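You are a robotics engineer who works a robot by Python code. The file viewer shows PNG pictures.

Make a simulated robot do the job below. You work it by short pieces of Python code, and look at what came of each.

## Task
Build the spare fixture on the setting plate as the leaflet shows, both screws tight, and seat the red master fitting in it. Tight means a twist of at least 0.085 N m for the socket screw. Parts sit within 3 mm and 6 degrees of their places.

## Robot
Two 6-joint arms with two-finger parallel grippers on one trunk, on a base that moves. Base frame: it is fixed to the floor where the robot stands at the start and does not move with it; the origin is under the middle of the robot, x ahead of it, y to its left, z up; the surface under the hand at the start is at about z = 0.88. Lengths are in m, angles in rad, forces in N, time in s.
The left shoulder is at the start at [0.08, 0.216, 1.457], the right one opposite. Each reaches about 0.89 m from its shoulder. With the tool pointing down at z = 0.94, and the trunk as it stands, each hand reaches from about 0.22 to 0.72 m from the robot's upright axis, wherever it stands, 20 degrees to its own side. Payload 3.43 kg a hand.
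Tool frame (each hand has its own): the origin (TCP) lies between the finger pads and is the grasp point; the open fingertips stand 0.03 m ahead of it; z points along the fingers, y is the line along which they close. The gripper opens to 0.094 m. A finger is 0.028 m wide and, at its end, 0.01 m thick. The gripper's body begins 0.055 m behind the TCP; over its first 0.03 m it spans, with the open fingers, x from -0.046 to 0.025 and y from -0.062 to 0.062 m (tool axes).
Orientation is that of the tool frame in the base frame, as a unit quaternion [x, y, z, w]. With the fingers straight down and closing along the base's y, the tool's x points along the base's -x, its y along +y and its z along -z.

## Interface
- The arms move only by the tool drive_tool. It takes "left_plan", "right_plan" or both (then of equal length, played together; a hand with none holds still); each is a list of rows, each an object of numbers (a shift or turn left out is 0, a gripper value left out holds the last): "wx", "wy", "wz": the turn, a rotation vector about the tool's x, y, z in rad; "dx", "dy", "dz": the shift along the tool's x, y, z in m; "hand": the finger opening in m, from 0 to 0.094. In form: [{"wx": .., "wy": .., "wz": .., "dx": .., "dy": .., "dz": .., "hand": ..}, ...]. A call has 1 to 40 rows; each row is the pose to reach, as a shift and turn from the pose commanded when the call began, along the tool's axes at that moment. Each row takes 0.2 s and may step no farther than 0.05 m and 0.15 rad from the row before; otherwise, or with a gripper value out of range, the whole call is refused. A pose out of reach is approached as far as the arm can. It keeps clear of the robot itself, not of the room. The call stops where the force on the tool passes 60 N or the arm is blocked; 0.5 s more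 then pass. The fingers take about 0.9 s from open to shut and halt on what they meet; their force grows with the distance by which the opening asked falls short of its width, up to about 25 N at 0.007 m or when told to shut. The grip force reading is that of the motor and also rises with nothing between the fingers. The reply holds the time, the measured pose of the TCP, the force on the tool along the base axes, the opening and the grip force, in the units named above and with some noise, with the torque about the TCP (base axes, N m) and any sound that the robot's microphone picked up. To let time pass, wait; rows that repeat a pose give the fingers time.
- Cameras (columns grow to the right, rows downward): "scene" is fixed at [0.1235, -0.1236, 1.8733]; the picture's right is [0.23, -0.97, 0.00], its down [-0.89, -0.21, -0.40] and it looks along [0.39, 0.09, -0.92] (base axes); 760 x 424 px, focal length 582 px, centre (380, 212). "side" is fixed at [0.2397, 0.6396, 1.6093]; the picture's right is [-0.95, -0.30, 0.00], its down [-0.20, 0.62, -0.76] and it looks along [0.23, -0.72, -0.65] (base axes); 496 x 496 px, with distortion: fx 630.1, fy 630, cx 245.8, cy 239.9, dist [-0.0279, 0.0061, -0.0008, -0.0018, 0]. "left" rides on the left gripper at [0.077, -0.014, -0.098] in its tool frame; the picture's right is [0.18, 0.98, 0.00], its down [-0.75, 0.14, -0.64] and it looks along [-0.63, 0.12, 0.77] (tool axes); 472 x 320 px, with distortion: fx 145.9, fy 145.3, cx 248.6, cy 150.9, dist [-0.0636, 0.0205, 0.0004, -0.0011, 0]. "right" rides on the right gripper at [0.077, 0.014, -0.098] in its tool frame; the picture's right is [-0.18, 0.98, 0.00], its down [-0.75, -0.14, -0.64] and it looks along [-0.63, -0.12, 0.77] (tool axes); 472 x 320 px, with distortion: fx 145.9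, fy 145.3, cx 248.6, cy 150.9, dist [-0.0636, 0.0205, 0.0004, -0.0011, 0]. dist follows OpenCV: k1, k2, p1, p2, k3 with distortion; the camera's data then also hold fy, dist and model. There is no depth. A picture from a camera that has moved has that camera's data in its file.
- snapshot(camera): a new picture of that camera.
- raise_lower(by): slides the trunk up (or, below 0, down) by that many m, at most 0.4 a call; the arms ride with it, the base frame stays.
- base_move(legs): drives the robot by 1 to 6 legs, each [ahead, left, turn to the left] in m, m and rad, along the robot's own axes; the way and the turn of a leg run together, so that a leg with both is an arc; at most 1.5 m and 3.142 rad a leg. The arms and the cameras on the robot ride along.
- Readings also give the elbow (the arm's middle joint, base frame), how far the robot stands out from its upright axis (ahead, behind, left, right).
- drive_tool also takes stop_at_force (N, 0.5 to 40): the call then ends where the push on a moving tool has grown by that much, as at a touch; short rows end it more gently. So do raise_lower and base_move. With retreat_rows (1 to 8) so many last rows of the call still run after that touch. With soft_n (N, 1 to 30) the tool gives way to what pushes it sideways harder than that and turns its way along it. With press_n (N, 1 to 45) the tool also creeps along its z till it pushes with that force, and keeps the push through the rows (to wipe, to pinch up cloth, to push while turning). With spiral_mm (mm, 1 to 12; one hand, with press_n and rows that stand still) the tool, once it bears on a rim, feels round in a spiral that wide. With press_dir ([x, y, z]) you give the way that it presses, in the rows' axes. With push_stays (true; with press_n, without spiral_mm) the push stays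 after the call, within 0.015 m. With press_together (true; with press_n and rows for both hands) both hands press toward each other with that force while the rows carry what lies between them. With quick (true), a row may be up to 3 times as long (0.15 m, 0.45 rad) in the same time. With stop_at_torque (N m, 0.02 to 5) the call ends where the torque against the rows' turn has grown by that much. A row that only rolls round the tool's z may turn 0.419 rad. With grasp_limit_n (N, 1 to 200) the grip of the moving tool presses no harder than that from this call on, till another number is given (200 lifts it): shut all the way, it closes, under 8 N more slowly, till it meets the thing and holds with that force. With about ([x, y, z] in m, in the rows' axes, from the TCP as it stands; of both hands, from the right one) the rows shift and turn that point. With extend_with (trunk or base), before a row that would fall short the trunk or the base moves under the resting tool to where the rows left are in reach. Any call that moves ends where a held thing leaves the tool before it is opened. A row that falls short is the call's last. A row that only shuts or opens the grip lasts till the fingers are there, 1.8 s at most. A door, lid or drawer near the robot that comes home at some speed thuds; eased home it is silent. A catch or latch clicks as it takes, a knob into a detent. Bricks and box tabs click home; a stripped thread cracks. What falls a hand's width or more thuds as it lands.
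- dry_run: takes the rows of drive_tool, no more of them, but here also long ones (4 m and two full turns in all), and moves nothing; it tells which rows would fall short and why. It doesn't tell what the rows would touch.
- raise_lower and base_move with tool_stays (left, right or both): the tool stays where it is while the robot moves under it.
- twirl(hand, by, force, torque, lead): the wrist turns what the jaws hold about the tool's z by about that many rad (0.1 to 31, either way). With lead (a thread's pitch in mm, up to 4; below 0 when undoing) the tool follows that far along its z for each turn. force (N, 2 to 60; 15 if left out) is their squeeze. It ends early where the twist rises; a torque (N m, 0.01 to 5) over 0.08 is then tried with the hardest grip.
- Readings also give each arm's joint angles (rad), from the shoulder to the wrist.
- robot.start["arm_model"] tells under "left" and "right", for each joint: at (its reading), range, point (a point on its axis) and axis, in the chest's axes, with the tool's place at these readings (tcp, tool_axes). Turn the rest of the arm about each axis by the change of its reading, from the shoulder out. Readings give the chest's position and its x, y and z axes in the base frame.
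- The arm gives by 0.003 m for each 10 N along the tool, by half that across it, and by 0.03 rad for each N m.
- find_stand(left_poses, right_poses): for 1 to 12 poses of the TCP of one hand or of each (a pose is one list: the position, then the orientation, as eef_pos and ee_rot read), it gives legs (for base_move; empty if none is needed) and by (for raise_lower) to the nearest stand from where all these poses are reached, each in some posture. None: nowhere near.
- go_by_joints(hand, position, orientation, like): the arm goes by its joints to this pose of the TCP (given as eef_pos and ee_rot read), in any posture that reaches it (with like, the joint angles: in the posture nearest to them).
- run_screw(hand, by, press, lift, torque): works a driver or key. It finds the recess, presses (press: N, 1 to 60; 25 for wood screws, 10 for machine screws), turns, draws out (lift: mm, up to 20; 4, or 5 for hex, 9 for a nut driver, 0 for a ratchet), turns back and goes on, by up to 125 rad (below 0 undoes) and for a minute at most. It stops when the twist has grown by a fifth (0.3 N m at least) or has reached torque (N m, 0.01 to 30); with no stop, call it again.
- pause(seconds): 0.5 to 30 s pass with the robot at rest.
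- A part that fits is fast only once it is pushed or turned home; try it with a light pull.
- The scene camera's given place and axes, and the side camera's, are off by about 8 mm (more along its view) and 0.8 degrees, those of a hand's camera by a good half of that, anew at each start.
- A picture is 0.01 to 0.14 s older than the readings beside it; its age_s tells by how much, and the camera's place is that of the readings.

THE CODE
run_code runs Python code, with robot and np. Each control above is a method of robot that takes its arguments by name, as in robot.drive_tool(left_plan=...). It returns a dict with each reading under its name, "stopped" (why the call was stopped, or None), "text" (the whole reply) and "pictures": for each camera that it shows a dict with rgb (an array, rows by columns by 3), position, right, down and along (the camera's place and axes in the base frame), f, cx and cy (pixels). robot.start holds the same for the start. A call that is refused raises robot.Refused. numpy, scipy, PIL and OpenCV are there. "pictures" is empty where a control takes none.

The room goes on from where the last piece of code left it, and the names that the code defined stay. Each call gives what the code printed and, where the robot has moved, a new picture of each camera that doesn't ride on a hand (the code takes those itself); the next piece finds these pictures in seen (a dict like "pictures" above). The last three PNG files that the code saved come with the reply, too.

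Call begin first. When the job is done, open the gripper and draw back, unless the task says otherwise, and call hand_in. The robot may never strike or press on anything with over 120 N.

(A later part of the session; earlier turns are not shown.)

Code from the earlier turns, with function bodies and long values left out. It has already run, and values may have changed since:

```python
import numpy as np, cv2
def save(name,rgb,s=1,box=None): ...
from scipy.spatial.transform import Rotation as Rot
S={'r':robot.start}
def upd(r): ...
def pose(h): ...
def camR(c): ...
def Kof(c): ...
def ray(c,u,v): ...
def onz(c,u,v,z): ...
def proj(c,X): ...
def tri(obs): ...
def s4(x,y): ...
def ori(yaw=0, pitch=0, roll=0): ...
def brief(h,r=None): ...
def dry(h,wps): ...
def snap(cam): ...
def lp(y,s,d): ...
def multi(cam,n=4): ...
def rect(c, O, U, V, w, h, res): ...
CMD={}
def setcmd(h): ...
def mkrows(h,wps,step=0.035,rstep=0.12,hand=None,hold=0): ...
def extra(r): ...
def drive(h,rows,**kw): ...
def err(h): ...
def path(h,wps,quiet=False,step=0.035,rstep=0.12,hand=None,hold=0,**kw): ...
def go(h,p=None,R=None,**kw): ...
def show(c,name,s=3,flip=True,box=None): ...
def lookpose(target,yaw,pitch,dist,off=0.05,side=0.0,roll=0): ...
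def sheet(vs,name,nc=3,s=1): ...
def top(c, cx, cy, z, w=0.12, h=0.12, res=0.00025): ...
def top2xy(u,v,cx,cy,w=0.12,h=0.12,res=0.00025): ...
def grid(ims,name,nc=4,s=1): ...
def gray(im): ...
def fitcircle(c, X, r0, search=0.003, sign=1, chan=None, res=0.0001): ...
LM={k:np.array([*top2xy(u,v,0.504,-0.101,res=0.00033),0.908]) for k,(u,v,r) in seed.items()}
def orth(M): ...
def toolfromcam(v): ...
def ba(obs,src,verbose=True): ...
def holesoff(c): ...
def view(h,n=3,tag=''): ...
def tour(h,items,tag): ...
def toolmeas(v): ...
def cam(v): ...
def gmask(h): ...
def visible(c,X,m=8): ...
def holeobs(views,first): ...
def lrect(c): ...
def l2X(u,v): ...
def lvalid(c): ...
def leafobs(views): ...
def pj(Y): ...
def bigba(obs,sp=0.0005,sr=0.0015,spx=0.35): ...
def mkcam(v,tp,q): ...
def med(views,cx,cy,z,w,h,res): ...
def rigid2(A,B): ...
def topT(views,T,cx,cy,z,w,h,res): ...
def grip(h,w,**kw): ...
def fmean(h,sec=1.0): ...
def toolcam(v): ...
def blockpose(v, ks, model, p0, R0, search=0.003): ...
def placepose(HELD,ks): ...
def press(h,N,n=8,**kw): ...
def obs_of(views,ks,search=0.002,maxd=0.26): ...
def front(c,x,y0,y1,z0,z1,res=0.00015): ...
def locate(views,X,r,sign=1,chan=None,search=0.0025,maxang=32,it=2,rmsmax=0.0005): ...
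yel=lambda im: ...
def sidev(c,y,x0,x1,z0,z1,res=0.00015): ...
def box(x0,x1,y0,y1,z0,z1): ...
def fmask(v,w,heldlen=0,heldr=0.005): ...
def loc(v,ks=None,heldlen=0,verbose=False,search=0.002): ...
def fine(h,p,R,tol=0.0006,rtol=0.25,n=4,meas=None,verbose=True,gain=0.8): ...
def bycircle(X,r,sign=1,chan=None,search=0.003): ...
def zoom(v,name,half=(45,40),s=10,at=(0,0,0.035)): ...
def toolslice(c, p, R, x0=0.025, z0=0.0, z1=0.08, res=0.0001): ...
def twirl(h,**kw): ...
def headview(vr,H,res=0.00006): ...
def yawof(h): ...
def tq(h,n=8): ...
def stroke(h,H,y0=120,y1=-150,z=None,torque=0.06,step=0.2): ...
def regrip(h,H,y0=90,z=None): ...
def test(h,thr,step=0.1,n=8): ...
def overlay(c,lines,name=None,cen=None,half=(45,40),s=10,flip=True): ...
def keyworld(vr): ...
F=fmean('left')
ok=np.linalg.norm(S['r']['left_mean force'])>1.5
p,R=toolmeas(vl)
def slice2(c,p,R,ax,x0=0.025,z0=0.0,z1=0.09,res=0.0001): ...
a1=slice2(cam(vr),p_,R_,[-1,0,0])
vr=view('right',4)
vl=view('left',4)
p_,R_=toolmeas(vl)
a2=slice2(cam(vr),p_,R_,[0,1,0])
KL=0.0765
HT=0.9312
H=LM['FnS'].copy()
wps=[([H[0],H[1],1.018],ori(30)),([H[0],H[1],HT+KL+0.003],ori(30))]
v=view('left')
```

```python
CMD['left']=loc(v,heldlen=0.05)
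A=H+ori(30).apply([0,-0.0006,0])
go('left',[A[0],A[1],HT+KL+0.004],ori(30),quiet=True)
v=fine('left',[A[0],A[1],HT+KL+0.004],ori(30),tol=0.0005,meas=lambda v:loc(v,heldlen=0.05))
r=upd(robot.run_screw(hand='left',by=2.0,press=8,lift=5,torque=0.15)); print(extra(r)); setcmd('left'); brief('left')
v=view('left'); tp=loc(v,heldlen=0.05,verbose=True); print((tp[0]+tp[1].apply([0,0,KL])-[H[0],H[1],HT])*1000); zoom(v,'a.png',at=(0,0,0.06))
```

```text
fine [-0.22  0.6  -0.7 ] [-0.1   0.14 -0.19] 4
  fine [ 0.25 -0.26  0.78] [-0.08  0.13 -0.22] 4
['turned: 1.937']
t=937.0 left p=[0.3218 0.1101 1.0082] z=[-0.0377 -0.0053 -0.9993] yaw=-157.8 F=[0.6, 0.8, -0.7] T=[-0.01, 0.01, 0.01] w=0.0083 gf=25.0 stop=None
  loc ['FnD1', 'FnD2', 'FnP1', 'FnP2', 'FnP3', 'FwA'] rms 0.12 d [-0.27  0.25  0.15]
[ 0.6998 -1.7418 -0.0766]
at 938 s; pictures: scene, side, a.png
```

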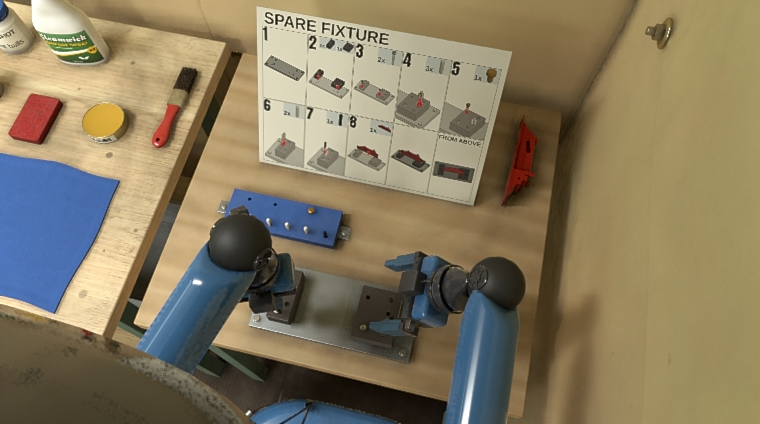

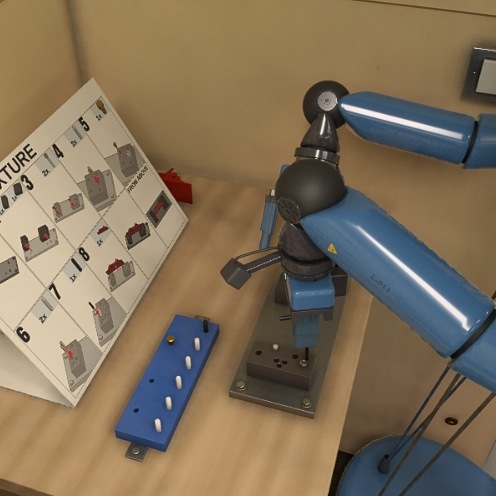

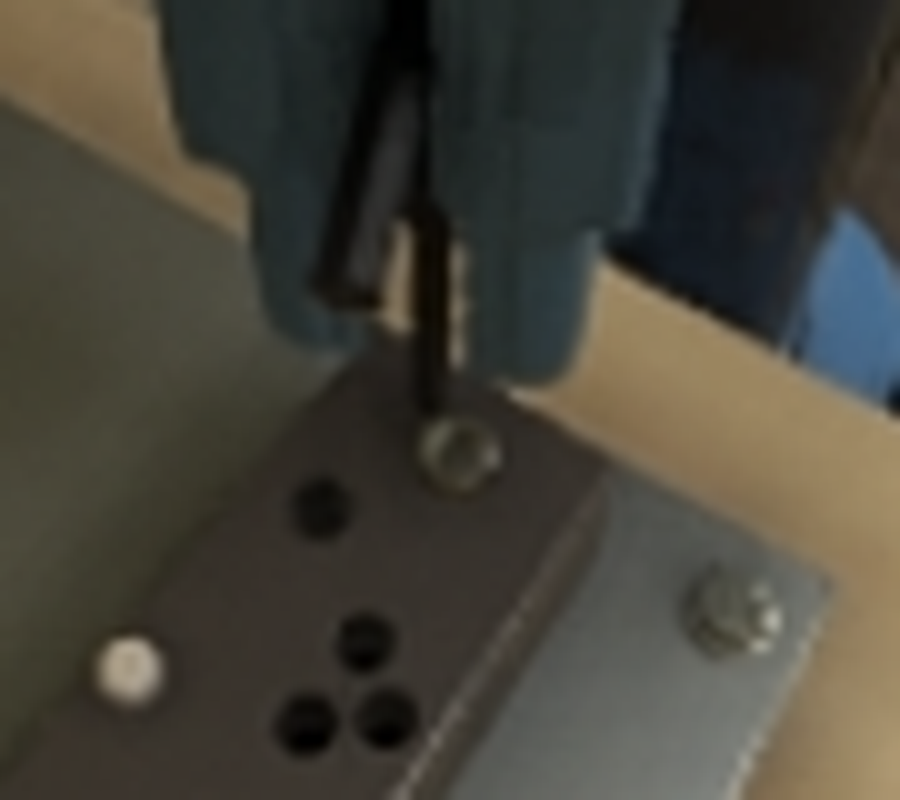

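```python
print(r['text'][-600:])
CMD['left']=tp; p,R=tp
go('left',p+[0,0,0.012],R,step=0.004,quiet=True)
path('left',[([0.37,0.07,1.02],ori(-90)),([0.41,0.05,1.015],ori(0))],step=0.02,rstep=0.1)
go('right',[0.41,-0.04,0.985],ori(90,45),quiet=True)
def keycheck():
    vr=view('right',4); vl=view('left',4); p_,R_=toolmeas(vl); a1=slice2(cam(vr),p_,R_,[-1,0,0])
    go('left',None,ori(-90),quiet=True)
    vr=view('right',4); vl=view('left',4); p_,R_=toolmeas(vl); a2=slice2(cam(vr),p_,R_,[0,1,0])
    go('left',None,ori(0),quiet=True)
    grid([a1,a2],'a.png',2); return vl
vl=keycheck(); p,R=toolmeas(vl)
overlay(cam(vl),[[p+R.apply(q) for q in ([0,0,0.075],[0,0,-0.016],[0.0325,0,-0.016])]],'b.png',half=(35,35),s=10)
```

```text
2329, 1.141]
right_eef_pos: [0.3714, -0.0757, 0.9843]
right_ee_rot: [-0.662, 0.665, 0.245, 0.244]
right_contact_force: [-0.2, 0.7, 0.3]
right_wrist_torque: [-0.01, -0.01, -0.02]
right_grip_width: 0.094
right_grip_force: 0.1
right_joint angles: [-0.021, -0.18, 0.0, 1.868, 0.707, -1.648, -1.477]
right_elbow: [0.0525, -0.2177, 1.1406]
trunk travel left (down, up): [-0.835, 0.005]
robot x, y, heading: [0.0006, 0.0006, -0.003]
stands out: [0.434, 0.332, 0.307, 0.305]
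chest position: [-0.0007, 0.0002, 1.5032]
chest axes: [[1.0, 0.0001, -0.0002], [-0.0001, 1.0, 0.0], [0.0002, 0.0, 1.0]]
turned: 1.937
t=944.8 left p=[0.4094 0.0508 1.0159] z=[-0.002  0.004 -1.   ] yaw=0.1 F=[0.7, -0.4, 0.5] T=[-0.02, -0.01, 0.0] w=0.0081 gf=25.5 stop=None
     err mm/deg [-0.6  0.8  0.9] [0.23 0.11 0.11]
at 954 s; pictures: scene, side, a.png, b.png
```

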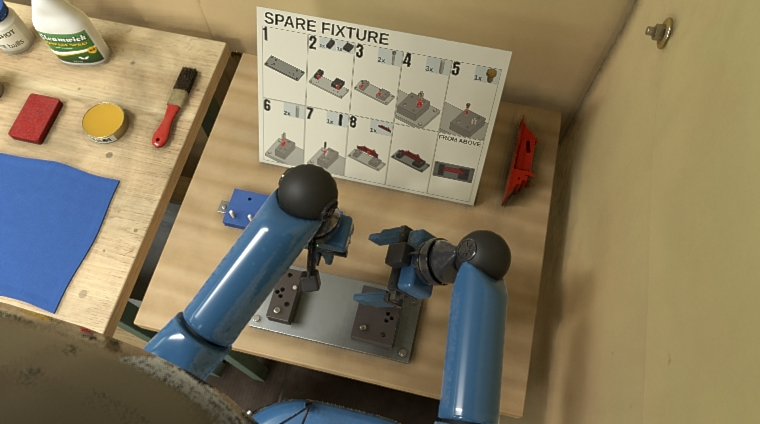

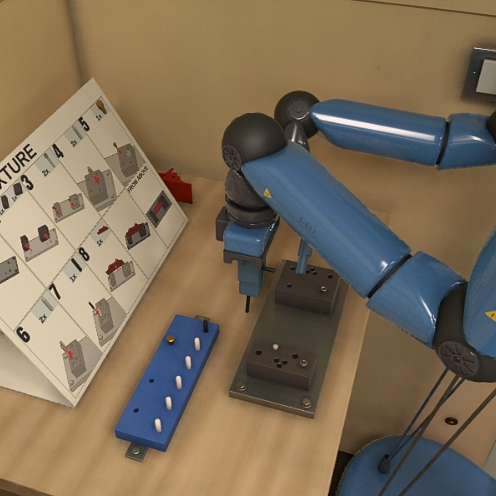

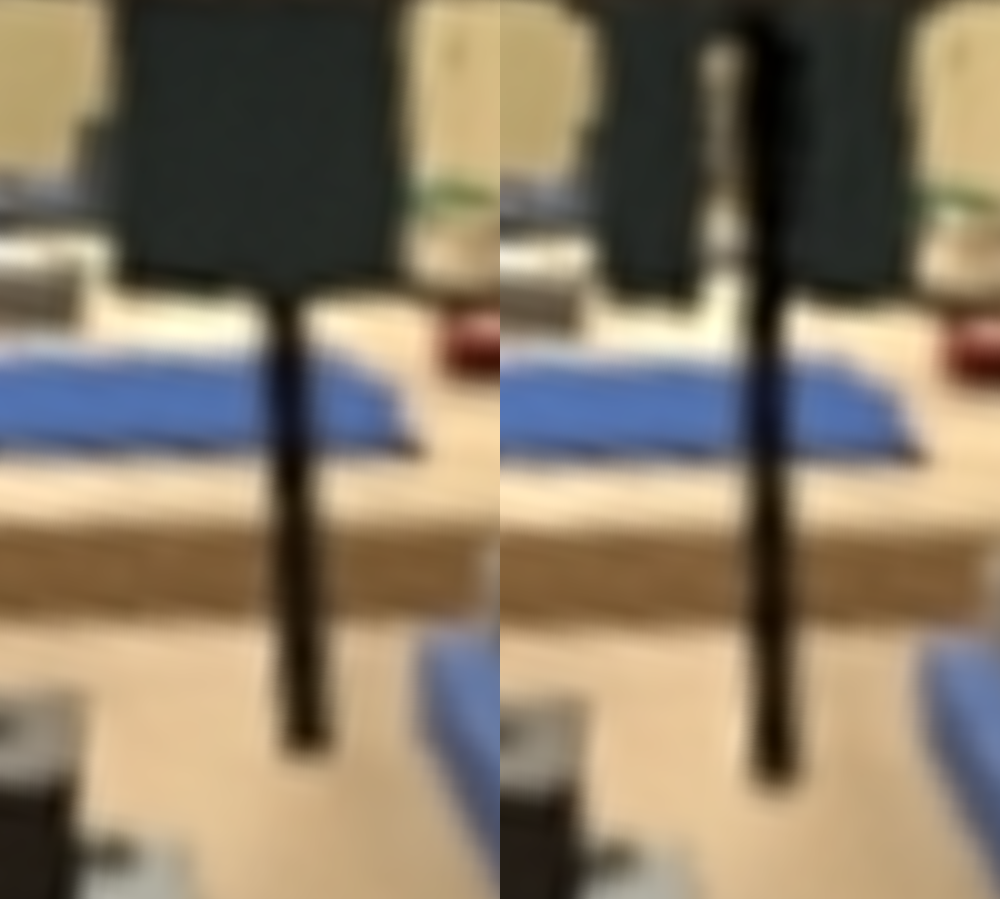

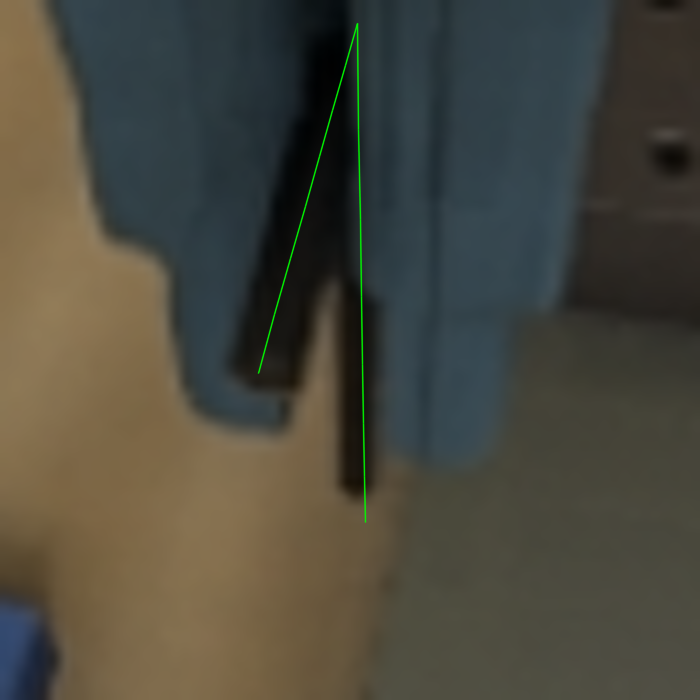

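```python
tc=toolcam(vl); g0=proj(tc,[0,0,0.075])[0]
for nm,(du,dv),z in (('before',((365-357)/10,(522-537)/10),0.0765),('now',((365-356)/10,(522-497)/10),0.0762)):
    print(nm,onz(tc,g0[0]+du,g0[1]+dv,z)*1000)
```

```text
before [ 1.5367  0.7474 76.5   ]
now [-3.7617  1.9464 76.2   ]
at 954 s; pictures: none, as the robot has not moved
```

```python
KT=np.array([-0.0055,0.0018,0.0762]); KA=np.array([-0.052,0.012,1.0]); KA/=np.linalg.norm(KA)
def RK():
    ax=np.cross([0,0,1.],KA); return Rot.from_rotvec(ax/np.linalg.norm(ax)*np.arcsin(np.linalg.norm(ax)))
def keypose(X,yaw):
    R=ori(yaw)*RK().inv(); return np.array(X)-R.apply(KT),R
def tipof(tp): return tp[0]+tp[1].apply(KT)
def circ(X,r,n=24): th=np.linspace(0,2*np.pi,n+1); return np.array(X)+np.c_[np.cos(th),np.sin(th),0*th]*r
def keylook(Hd,name='a.png',extra_=None):
    v=view('left',5); tp=loc(v,heldlen=0.05,verbose=True); t=tipof(tp); print('tip-head mm',np.round((t-Hd)*1000,2))
    c=cam(v); a=overlay(c,[circ(Hd,0.005),[t],[tp[0]+tp[1].apply(KT-KA*0.04)]],None,cen=Hd,half=(14,14),s=25)
    b=overlay(c,[[Hd+[1,1,0]]],None,cen=Hd,half=(14,14),s=25)
    sv=multi('side',5); s_=overlay(sv,[[Hd+[1,1,0]]],None,cen=Hd+[0.007,0.004,0.002],half=(14,14),s=25,flip=False)
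    grid([a,b,s_],name,3,0.7); return tp
go('right',[0.37,-0.075,0.985],ori(90,40),quiet=True)
HN=np.array([0.3176,0.1122,HT]); HW_=np.array([0.3214,-0.0338,HT])
path('left',[keypose(HN+[0,0,0.012],0),keypose(HN+[0,0,0.004],0)],step=0.02,quiet=True)
v=fine('left',*keypose(HN+[0,0,0.0015],0),tol=0.0004,meas=lambda v:loc(v,heldlen=0.05))
tp=keylook(HN)
```

```text
fine [-1.41 -1.97  0.6 ] [0.14 0.16 0.04] 3
  fine [0.31 0.46 0.59] [0.18 0.15 0.05] 3
  fine [ 1.1  -0.84 -0.07] [0.18 0.22 0.04] 3
  fine [-0.89  0.68  0.71] [-0.26 -0.53  0.06] 3
  fine [0.48 0.74 0.04] [0.13 0.15 0.04] 3
  loc ['FwA', 'FwD2', 'FwP2'] rms 0.07 d [ 0.16 -0.05  0.17]
tip-head mm [0.21 0.99 1.5 ]
at 962 s; pictures: scene, side, a.png
```

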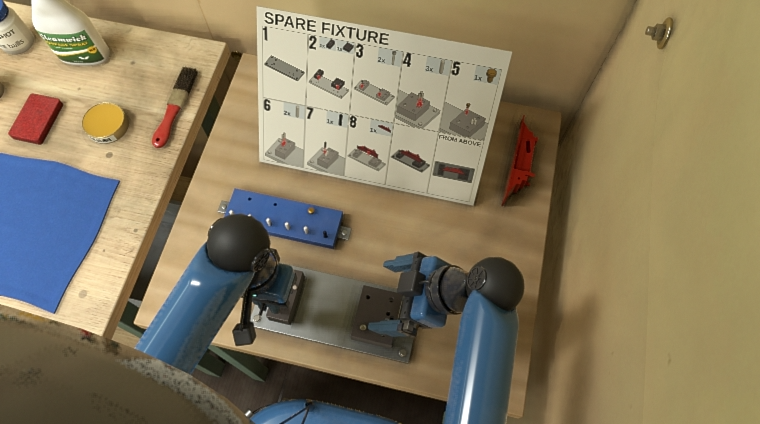

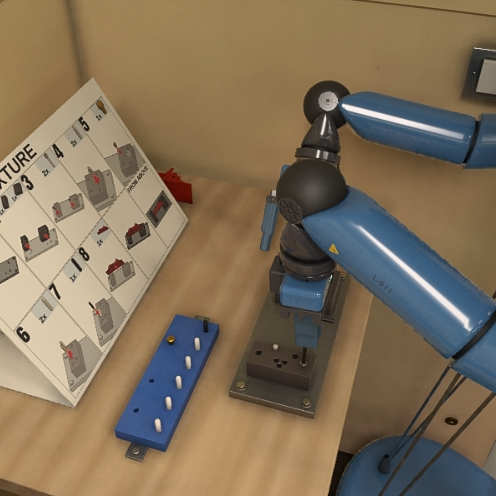

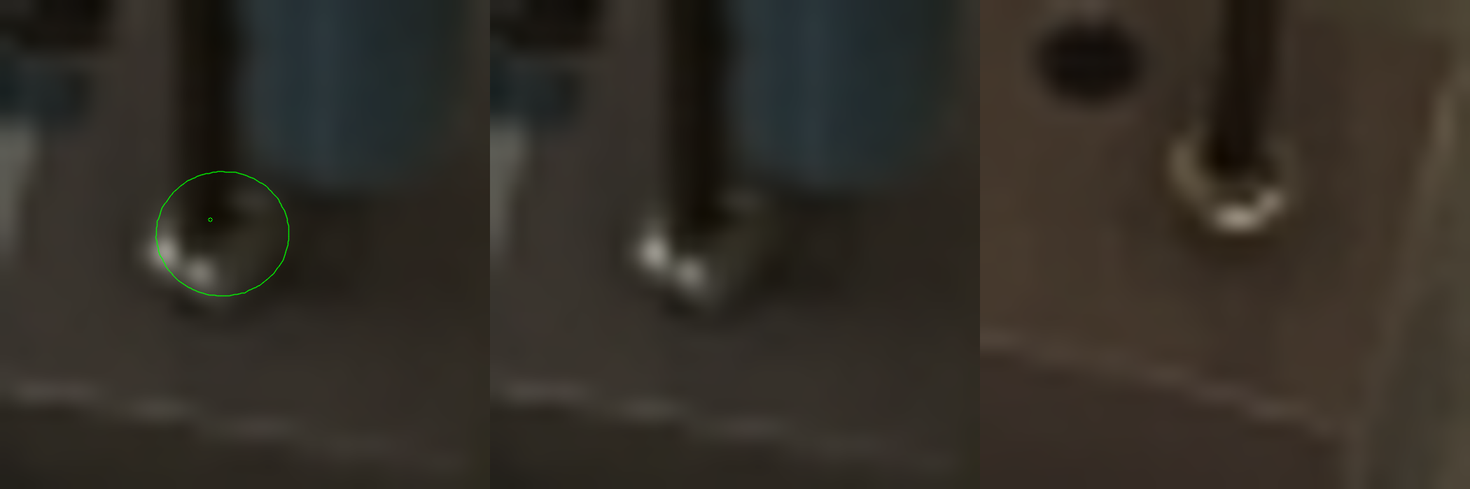

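```python
def rollrows(ang,n):
    return [dict(zip(('wx','wy','wz'),map(float,KA*ang*(i+1)/n))) for i in range(n)]
def roll(ang,n,**kw):
    r=upd(robot.drive_tool(left_plan=rollrows(ang,n),about=[float(a) for a in KT],**kw)); ex=extra(r)
    if ex: print('  >>',ex)
    setcmd('left'); brief('left'); return r
CMD['left']=tp
p,R=tp; go('left',p+[0,-0.0003,-0.006],R,step=0.001,stop_at_force=2.5)
press('left',3,n=4)
tp=keylook(HN,'a.png')
roll(1.1,16,press_n=3,stop_at_torque=0.1)
tp=keylook(HN,'b.png')
```

```text
>> ["stopped in row 5 (left hand): the force on the tool changed by as much as was asked; the commanded pose now lies on the row's line, as far along as the tool got"]
t=963.7 left p=[0.3164 0.1107 1.0083] z=[-0.056  -0.0099 -0.9984] yaw=-0.1 F=[0.0, -0.7, 1.3] T=[0.05, 0.02, 0.0] w=0.0081 gf=24.8 stop=stopped in row 5 (left hand): the force on the tool changed by as much as was asked; the commanded pose now lies on the row's line, as far along as the tool got
     err mm/deg [0. 0. 0.] [0. 0. 0.]
t=964.6 left p=[0.3164 0.1106 1.0082] z=[-0.054  -0.0079 -0.9985] yaw=-0.1 F=[-0.1, -0.2, 2.5] T=[0.01, 0.06, -0.02] w=0.0081 gf=25.2 stop=None
  loc ['FwA', 'FwD2', 'FwP2'] rms 0.16 d [-0.19  1.64 -0.35]
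tip-head mm [ 0.28  1.25 -0.14]
  >> ['stopped in row 9 (left hand): the torque grew by the amount asked; the commanded pose is now the measured one']
t=967.5 left p=[0.3164 0.1121 1.0039] z=[-0.0544  0.0209 -0.9983] yaw=-30.3 F=[-0.6, 0.2, 1.1] T=[0.08, 0.01, 0.07] w=0.0085 gf=25.2 stop=stopped in row 9 (left hand): the torque grew by the amount asked; the commanded pose is now the measured one
tip-head mm [ 0.04  1.26 -3.76]
at 968 s; pictures: scene, side, a.png, b.png
```

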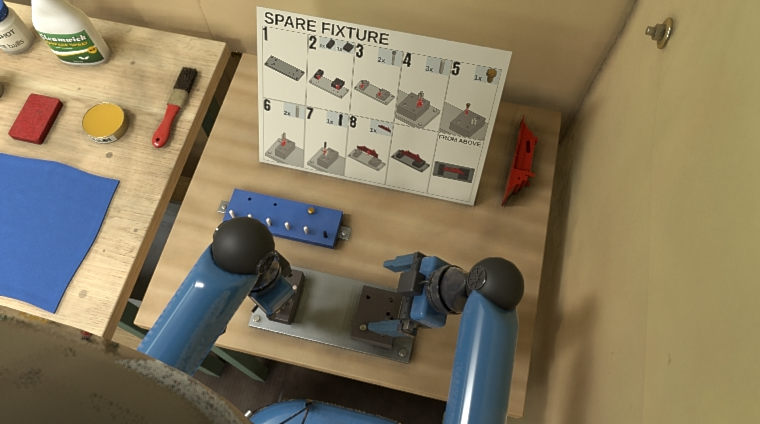

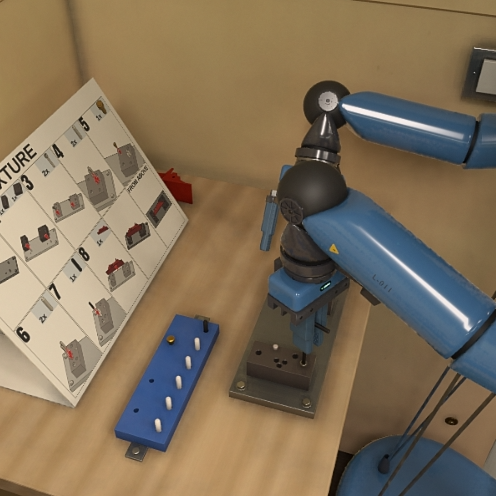

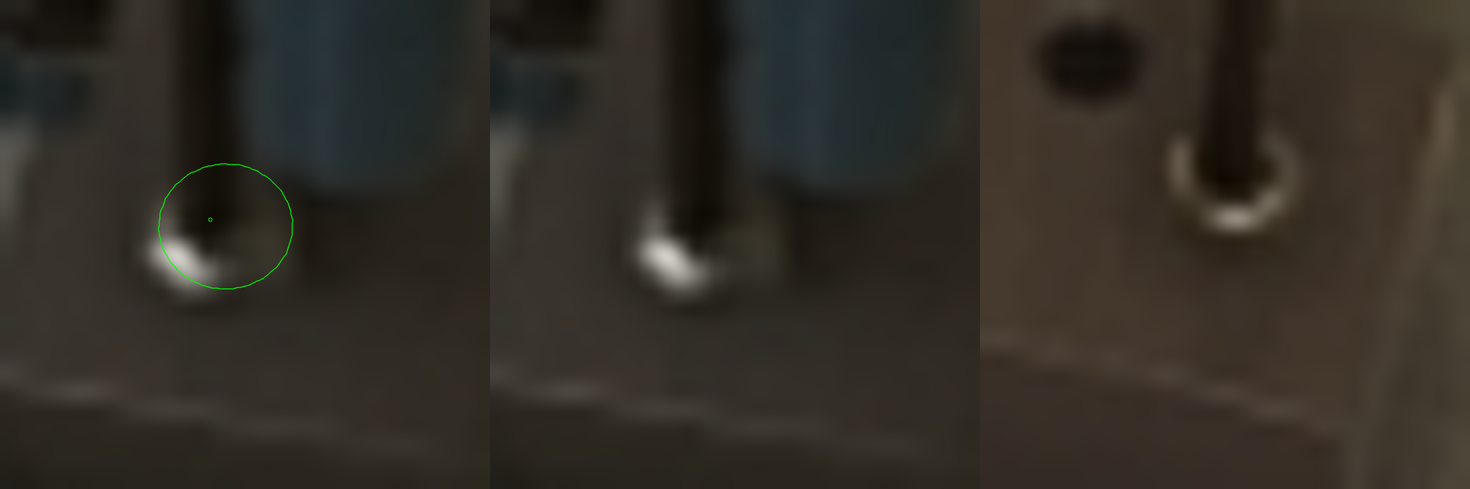

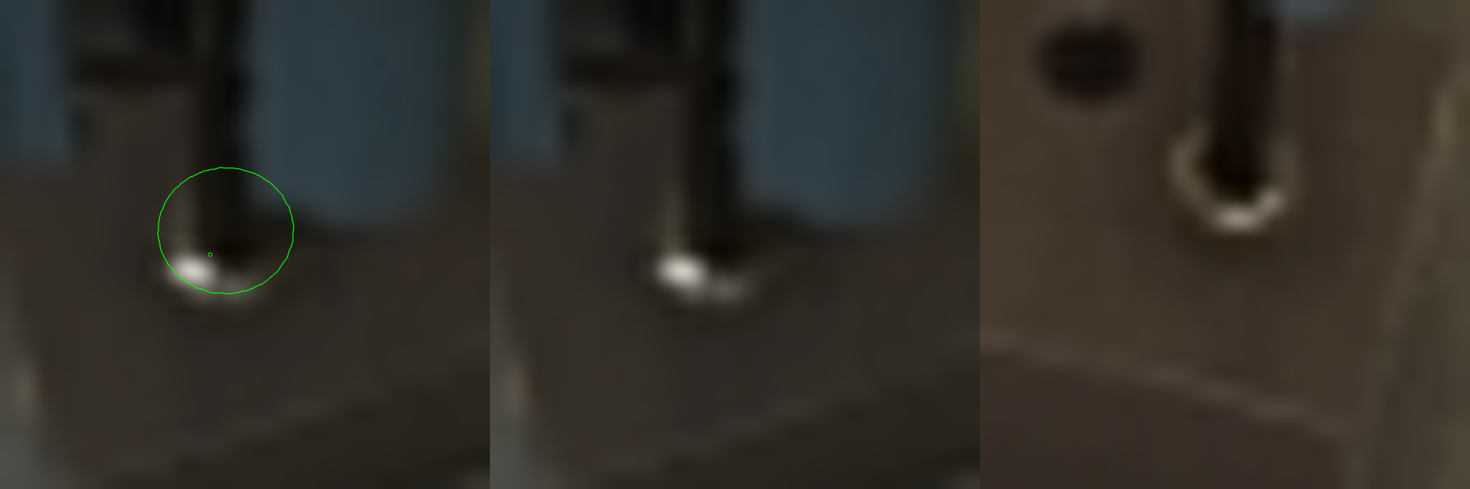

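```python
def tighten(target=0.17,nmax=20,step=0.035):
    for i in range(nmax):
        r=upd(robot.drive_tool(left_plan=rollrows(step,1),about=[float(a) for a in KT])); setcmd('left'); ex=extra(r)
        t0=r['left_wrist_torque'][2]; F,T=tq('left',6)
        print(round(yawof('left'),1),t0,np.round(F,1),np.round(T,3),S['r']['left_grip_width'],pose('left')[0],ex or '')
        if T[2]>target or S['r']['left_grip_width']>0.0125 or ex: break
tighten(nmax=10)
```

```text
-31.8 0.2 [-0.6  0.3  0.6] [ 0.055 -0.015  0.133] 0.0086 [0.3163 0.1121 1.0039] 
-33.6 0.25 [-0.7  0.6  0.6] [ 0.09  -0.048  0.203] 0.0086 [0.3162 0.1122 1.0039]
at 975 s; pictures: scene, side
```

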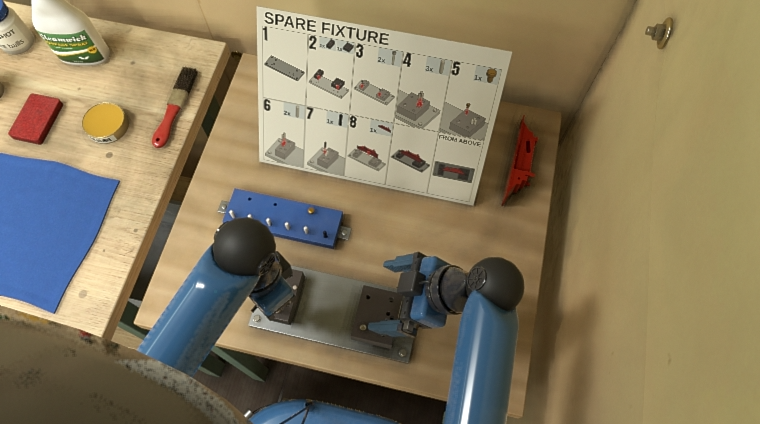

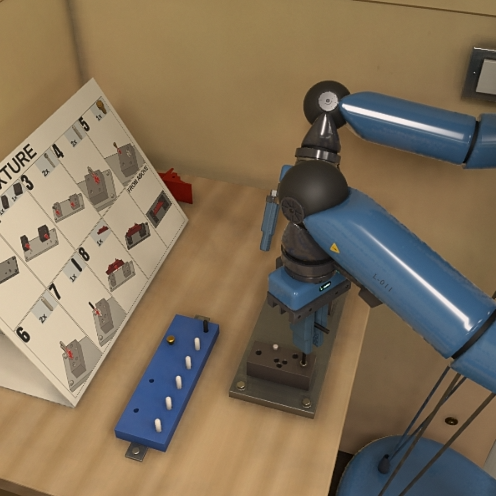

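```python
def ease():
    for i in range(8):
        upd(robot.drive_tool(left_plan=rollrows(-0.025,1),about=[float(a) for a in KT])); F,T=tq('left',4); print(round(yawof('left'),1),np.round(F,1),np.round(T,3))
        if T[2]<0.025: break
    setcmd('left'); p,R=CMD['left']; go('left',p+[0,0,0.012],R,step=0.002,stop_at_force=6)
ease()
path('right',[([0.42,-0.15,0.99],ori(90,10)),([0.45,-0.23,0.98],ori(0,0))],quiet=True)
path('left',[keypose(HN+[0,-0.03,0.014],0),keypose(HW_+[0,0,0.014],0),keypose(HW_+[0,0,0.005],0)],step=0.02,quiet=True)
vl=view('left',4); p,R=toolmeas(vl)
overlay(cam(vl),[[p+R.apply(KT),p+R.apply(KT-KA*0.09)]],'b.png',cen=p+R.apply([0,0,0.04]),half=(35,35),s=10)
```

```text
-32.7 [-1.1  0.4  0.6] [ 0.06  -0.023  0.138]
-31.6 [-0.2 -0.1  0.6] [ 0.018 -0.03   0.053]
-30.2 [-0.2  0.   0.6] [-0.01  -0.005  0.012]
  >> ["stopped in row 3 (left hand): the force on the tool changed by as much as was asked; the commanded pose now lies on the row's line, as far along as the tool got"]
t=983.5 left p=[0.3175 0.1146 1.0041] z=[-0.0525  0.0203 -0.9984] yaw=-30.1 F=[0.7, -0.4, 1.3] T=[0.0, -0.04, 0.0] w=0.0084 gf=24.6 stop=stopped in row 3 (left hand): the force on the tool changed by as much as was asked; the commanded pose now lies on the row's line, as far along as the tool got
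     err mm/deg [0. 0. 0.] [0. 0. 0.]
at 991 s; pictures: scene, side, b.png
```

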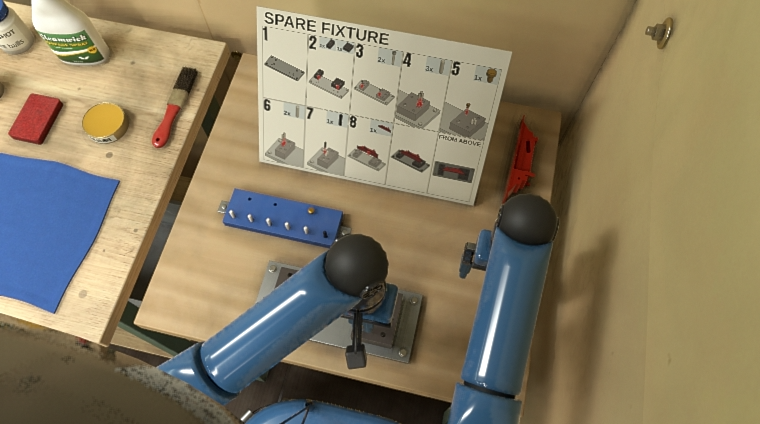

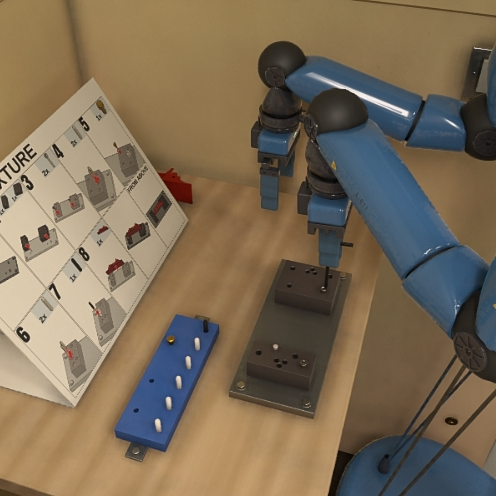

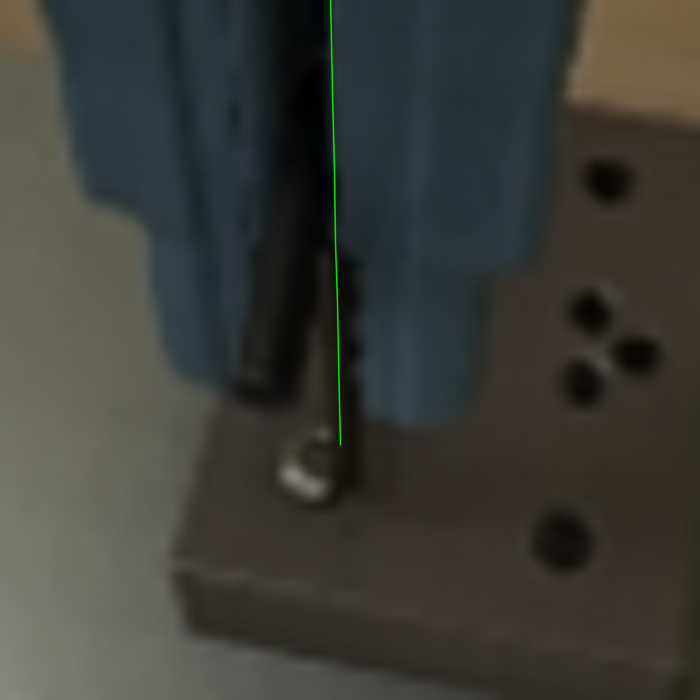

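```python
print(fmean('left'),S['r']['left_grip_width']); brief('left')
p,R=CMD['left']; go('left',p+[0,0,0.015],R,step=0.004)
print(dry('left',[([0.41,0.05,1.025],ori(0))]))
path('left',[([0.41,0.05,1.025],ori(0))],step=0.02,rstep=0.1)
path('right',[([0.42,-0.15,0.99],ori(90,10)),([0.41,-0.04,0.985],ori(90,45))],quiet=True)
def slice2(c,p,R,ax,x0=0.025,z0=0.01,z1=0.10,res=0.0001):
    return rect(c,p-R.apply(ax)*x0+R.apply([0,0,z0]),R.apply(ax),R.apply([0,0,1]),2*x0,z1-z0,res)
vl=keycheck(); p,R=toolmeas(vl)
overlay(cam(vl),[[p+R.apply(q) for q in ([0,0,0.075],[0,0,-0.016],[0.0325,0,-0.016])]],'b.png',half=(35,35),s=10)
```

```text
(array([-0.1, -0.2, 11. ]), array([0.04, 0.12, 0.01])) 0.0083
t=992.0 left p=[ 0.3196 -0.0378  1.0173] z=[-0.0579 -0.0181 -0.9982] yaw=0.2 F=[-0.1, -0.2, 11.0] T=[0.04, 0.12, 0.01] w=0.0083 gf=25.3 stop=None
t=993.0 left p=[ 0.3199 -0.0355  1.0253] z=[-0.0579 -0.0162 -0.9982] yaw=0.3 F=[-0.1, 0.1, -0.5] T=[0.0, 0.03, 0.01] w=0.0083 gf=25.1 stop=None
     err mm/deg [ 0.04 -0.81 -2.3 ] [-0.22  0.35  0.35]
every row is in reach
t=994.9 left p=[0.4094 0.0497 1.0247] z=[ 0.    -0.002 -1.   ] yaw=0.2 F=[0.7, 0.6, 0.1] T=[0.01, -0.01, 0.02] w=0.0083 gf=25.0 stop=None
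     err mm/deg [-0.6 -0.3 -0.3] [-0.11  0.    0.23]
at 1008 s; pictures: scene, side, a.png, b.png
```

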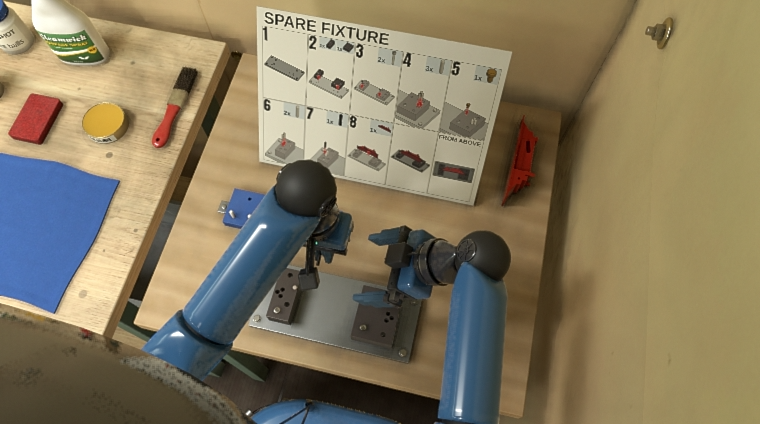

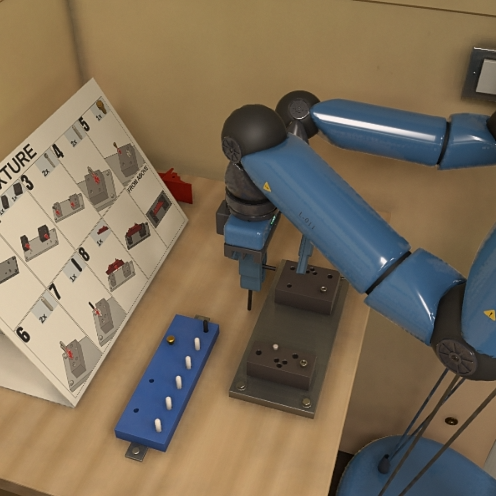

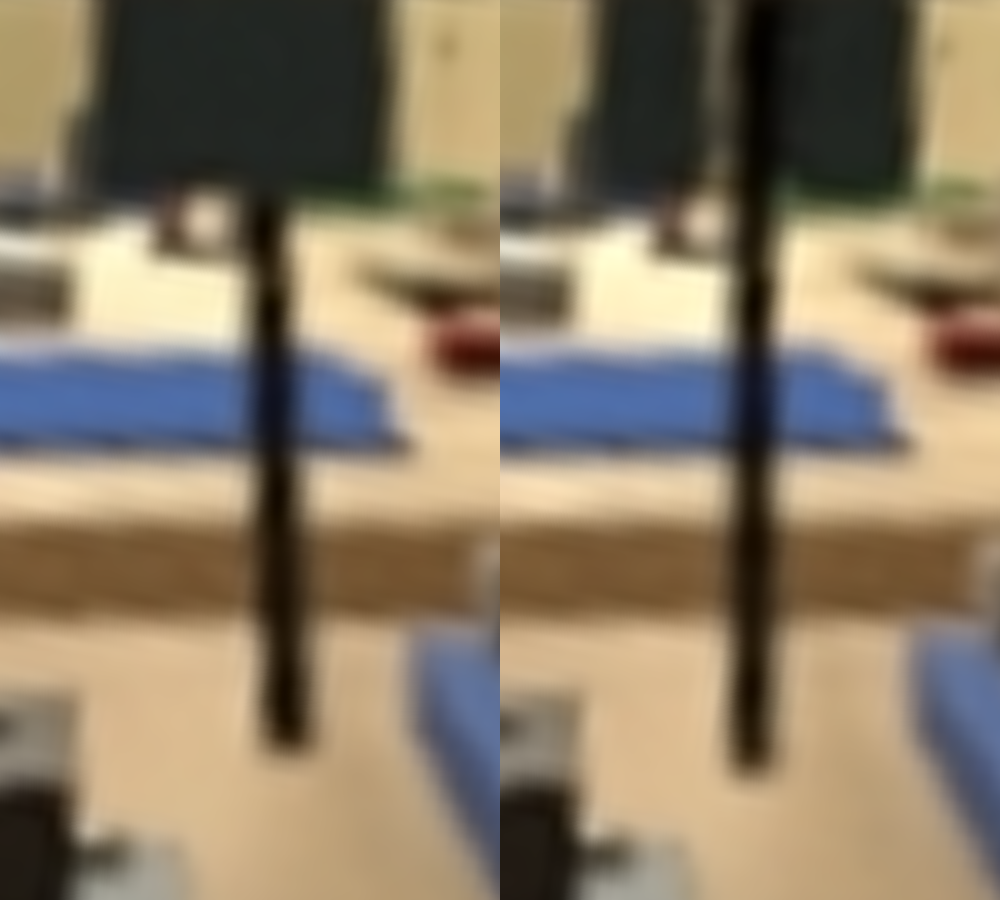

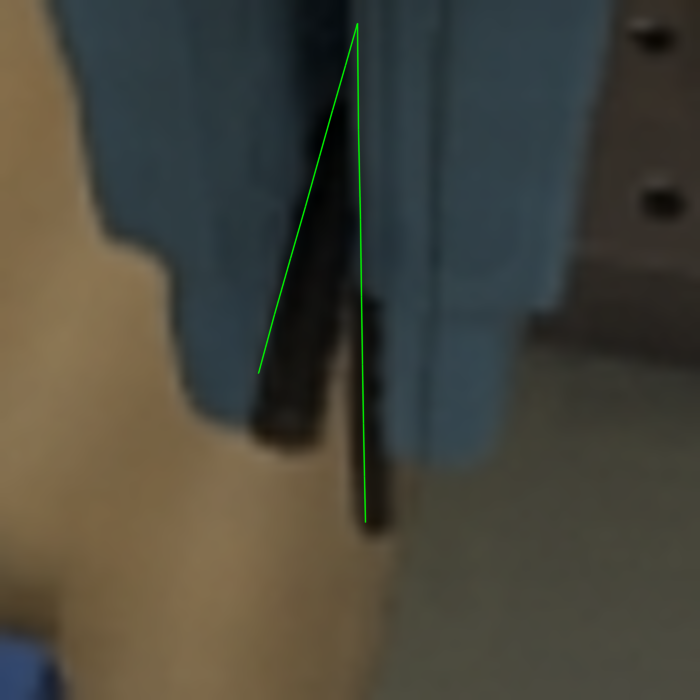

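```python
print(onz(tc,g0[0]+(365-374)/10,g0[1]+(522-533)/10,0.0857)*1000)
KT=np.array([-0.0047,-0.0004,0.0857]); KA=np.array([-0.036,-0.008,1.0]); KA/=np.linalg.norm(KA)
class Stop(Exception): pass
def must(r):
    if r['stopped'] or any('reach' in e for e in extra(r)): raise Stop(str(r['stopped']))
    return r
must(path('right',[([0.42,-0.15,0.99],ori(90,10)),([0.45,-0.23,0.98],ori(0,0))],quiet=True))
wps=[keypose(HW_+[0,0,0.010],0),keypose(HW_+[0,0,0.005],0)]
print(dry('left',wps)); must(path('left',wps,step=0.02,quiet=True))
v=fine('left',*keypose(HW_+[0,0,0.0018],0),tol=0.0004,meas=lambda v:loc(v,heldlen=0.06))
tp=keylook(HW_)
```

```text
[-3.539  -0.4542 85.7   ]
every row is in reach
  fine [-0.62 -0.78  2.19] [-0.15 -0.11  0.17] 2
  fine [-0.34 -0.04  0.15] [-0.19 -0.13  0.17] 2
  loc ['FwD2', 'FwP3'] rms 0.09 d [-0.32  0.6  -0.17]
tip-head mm [-0.1  -0.4   1.95]
at 1016 s; pictures: scene, side, a.png
```

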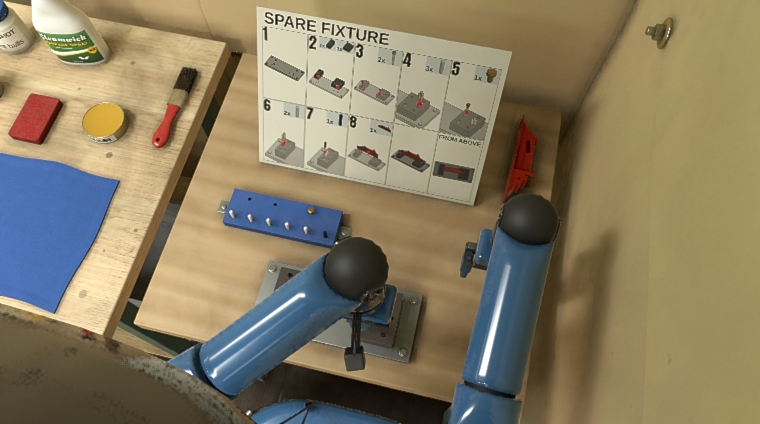

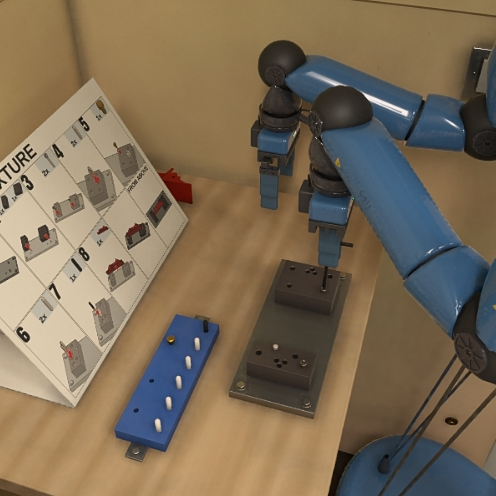

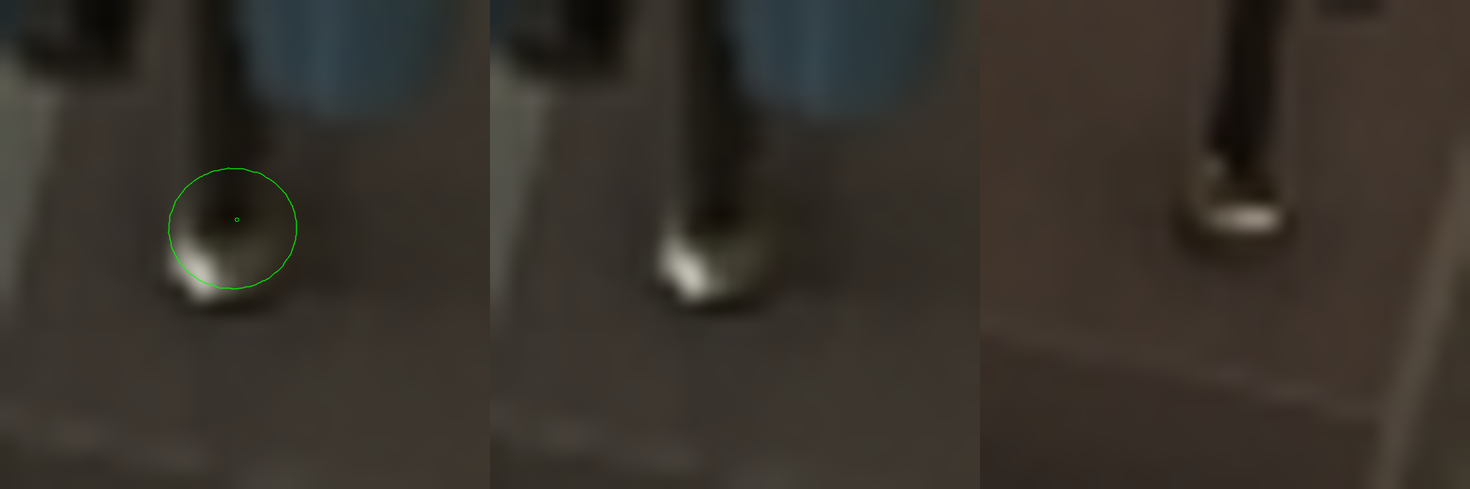

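```python
CMD['left']=tp
p,R=tp; go('left',p+[0,0.0005,-0.007],R,step=0.001,stop_at_force=2.5)
press('left',3,n=4)
tp=keylook(HW_,'a.png')
roll(1.1,16,press_n=3,stop_at_torque=0.1)
tp=keylook(HW_,'b.png')
```

```text
>> ["stopped in row 7 (left hand): the force on the tool changed by as much as was asked; the commanded pose now lies on the row's line, as far along as the tool got"]
t=1018.2 left p=[ 0.3203 -0.035   1.0158] z=[-0.034   0.0039 -0.9994] yaw=0.2 F=[0.3, -0.6, 0.7] T=[-0.04, 0.01, 0.0] w=0.0078 gf=24.7 stop=stopped in row 7 (left hand): the force on the tool changed by as much as was asked; the commanded pose now lies on the row's line, as far along as the tool got
     err mm/deg [0. 0. 0.] [0. 0. 0.]
t=1019.2 left p=[ 0.3201 -0.0345  1.0158] z=[-0.034   0.0039 -0.9994] yaw=0.2 F=[0.4, -0.6, 2.9] T=[-0.03, 0.01, -0.05] w=0.0078 gf=25.1 stop=None
  loc ['FwD2', 'FwP3'] rms 0.05 d [-0.33  0.48 -0.21]
tip-head mm [ 0.4   0.03 -1.49]
  >> ['stopped in row 14 (left hand): the torque grew by the amount asked; the commanded pose is now the measured one']
t=1023.0 left p=[ 0.321  -0.0342  1.0136] z=[-0.021   0.036  -0.9991] yaw=-49.1 F=[-0.5, -0.4, 0.7] T=[0.03, 0.0, 0.06] w=0.0082 gf=24.7 stop=stopped in row 14 (left hand): the torque grew by the amount asked; the commanded pose is now the measured one
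  loc ['FnD1', 'FnD2', 'FnP1', 'FnP2', 'FnP3'] rms 0.08 d [-0.58  1.34 -0.06]
tip-head mm [ 0.35 -0.17 -4.12]
at 1024 s; pictures: scene, side, a.png, b.png
```

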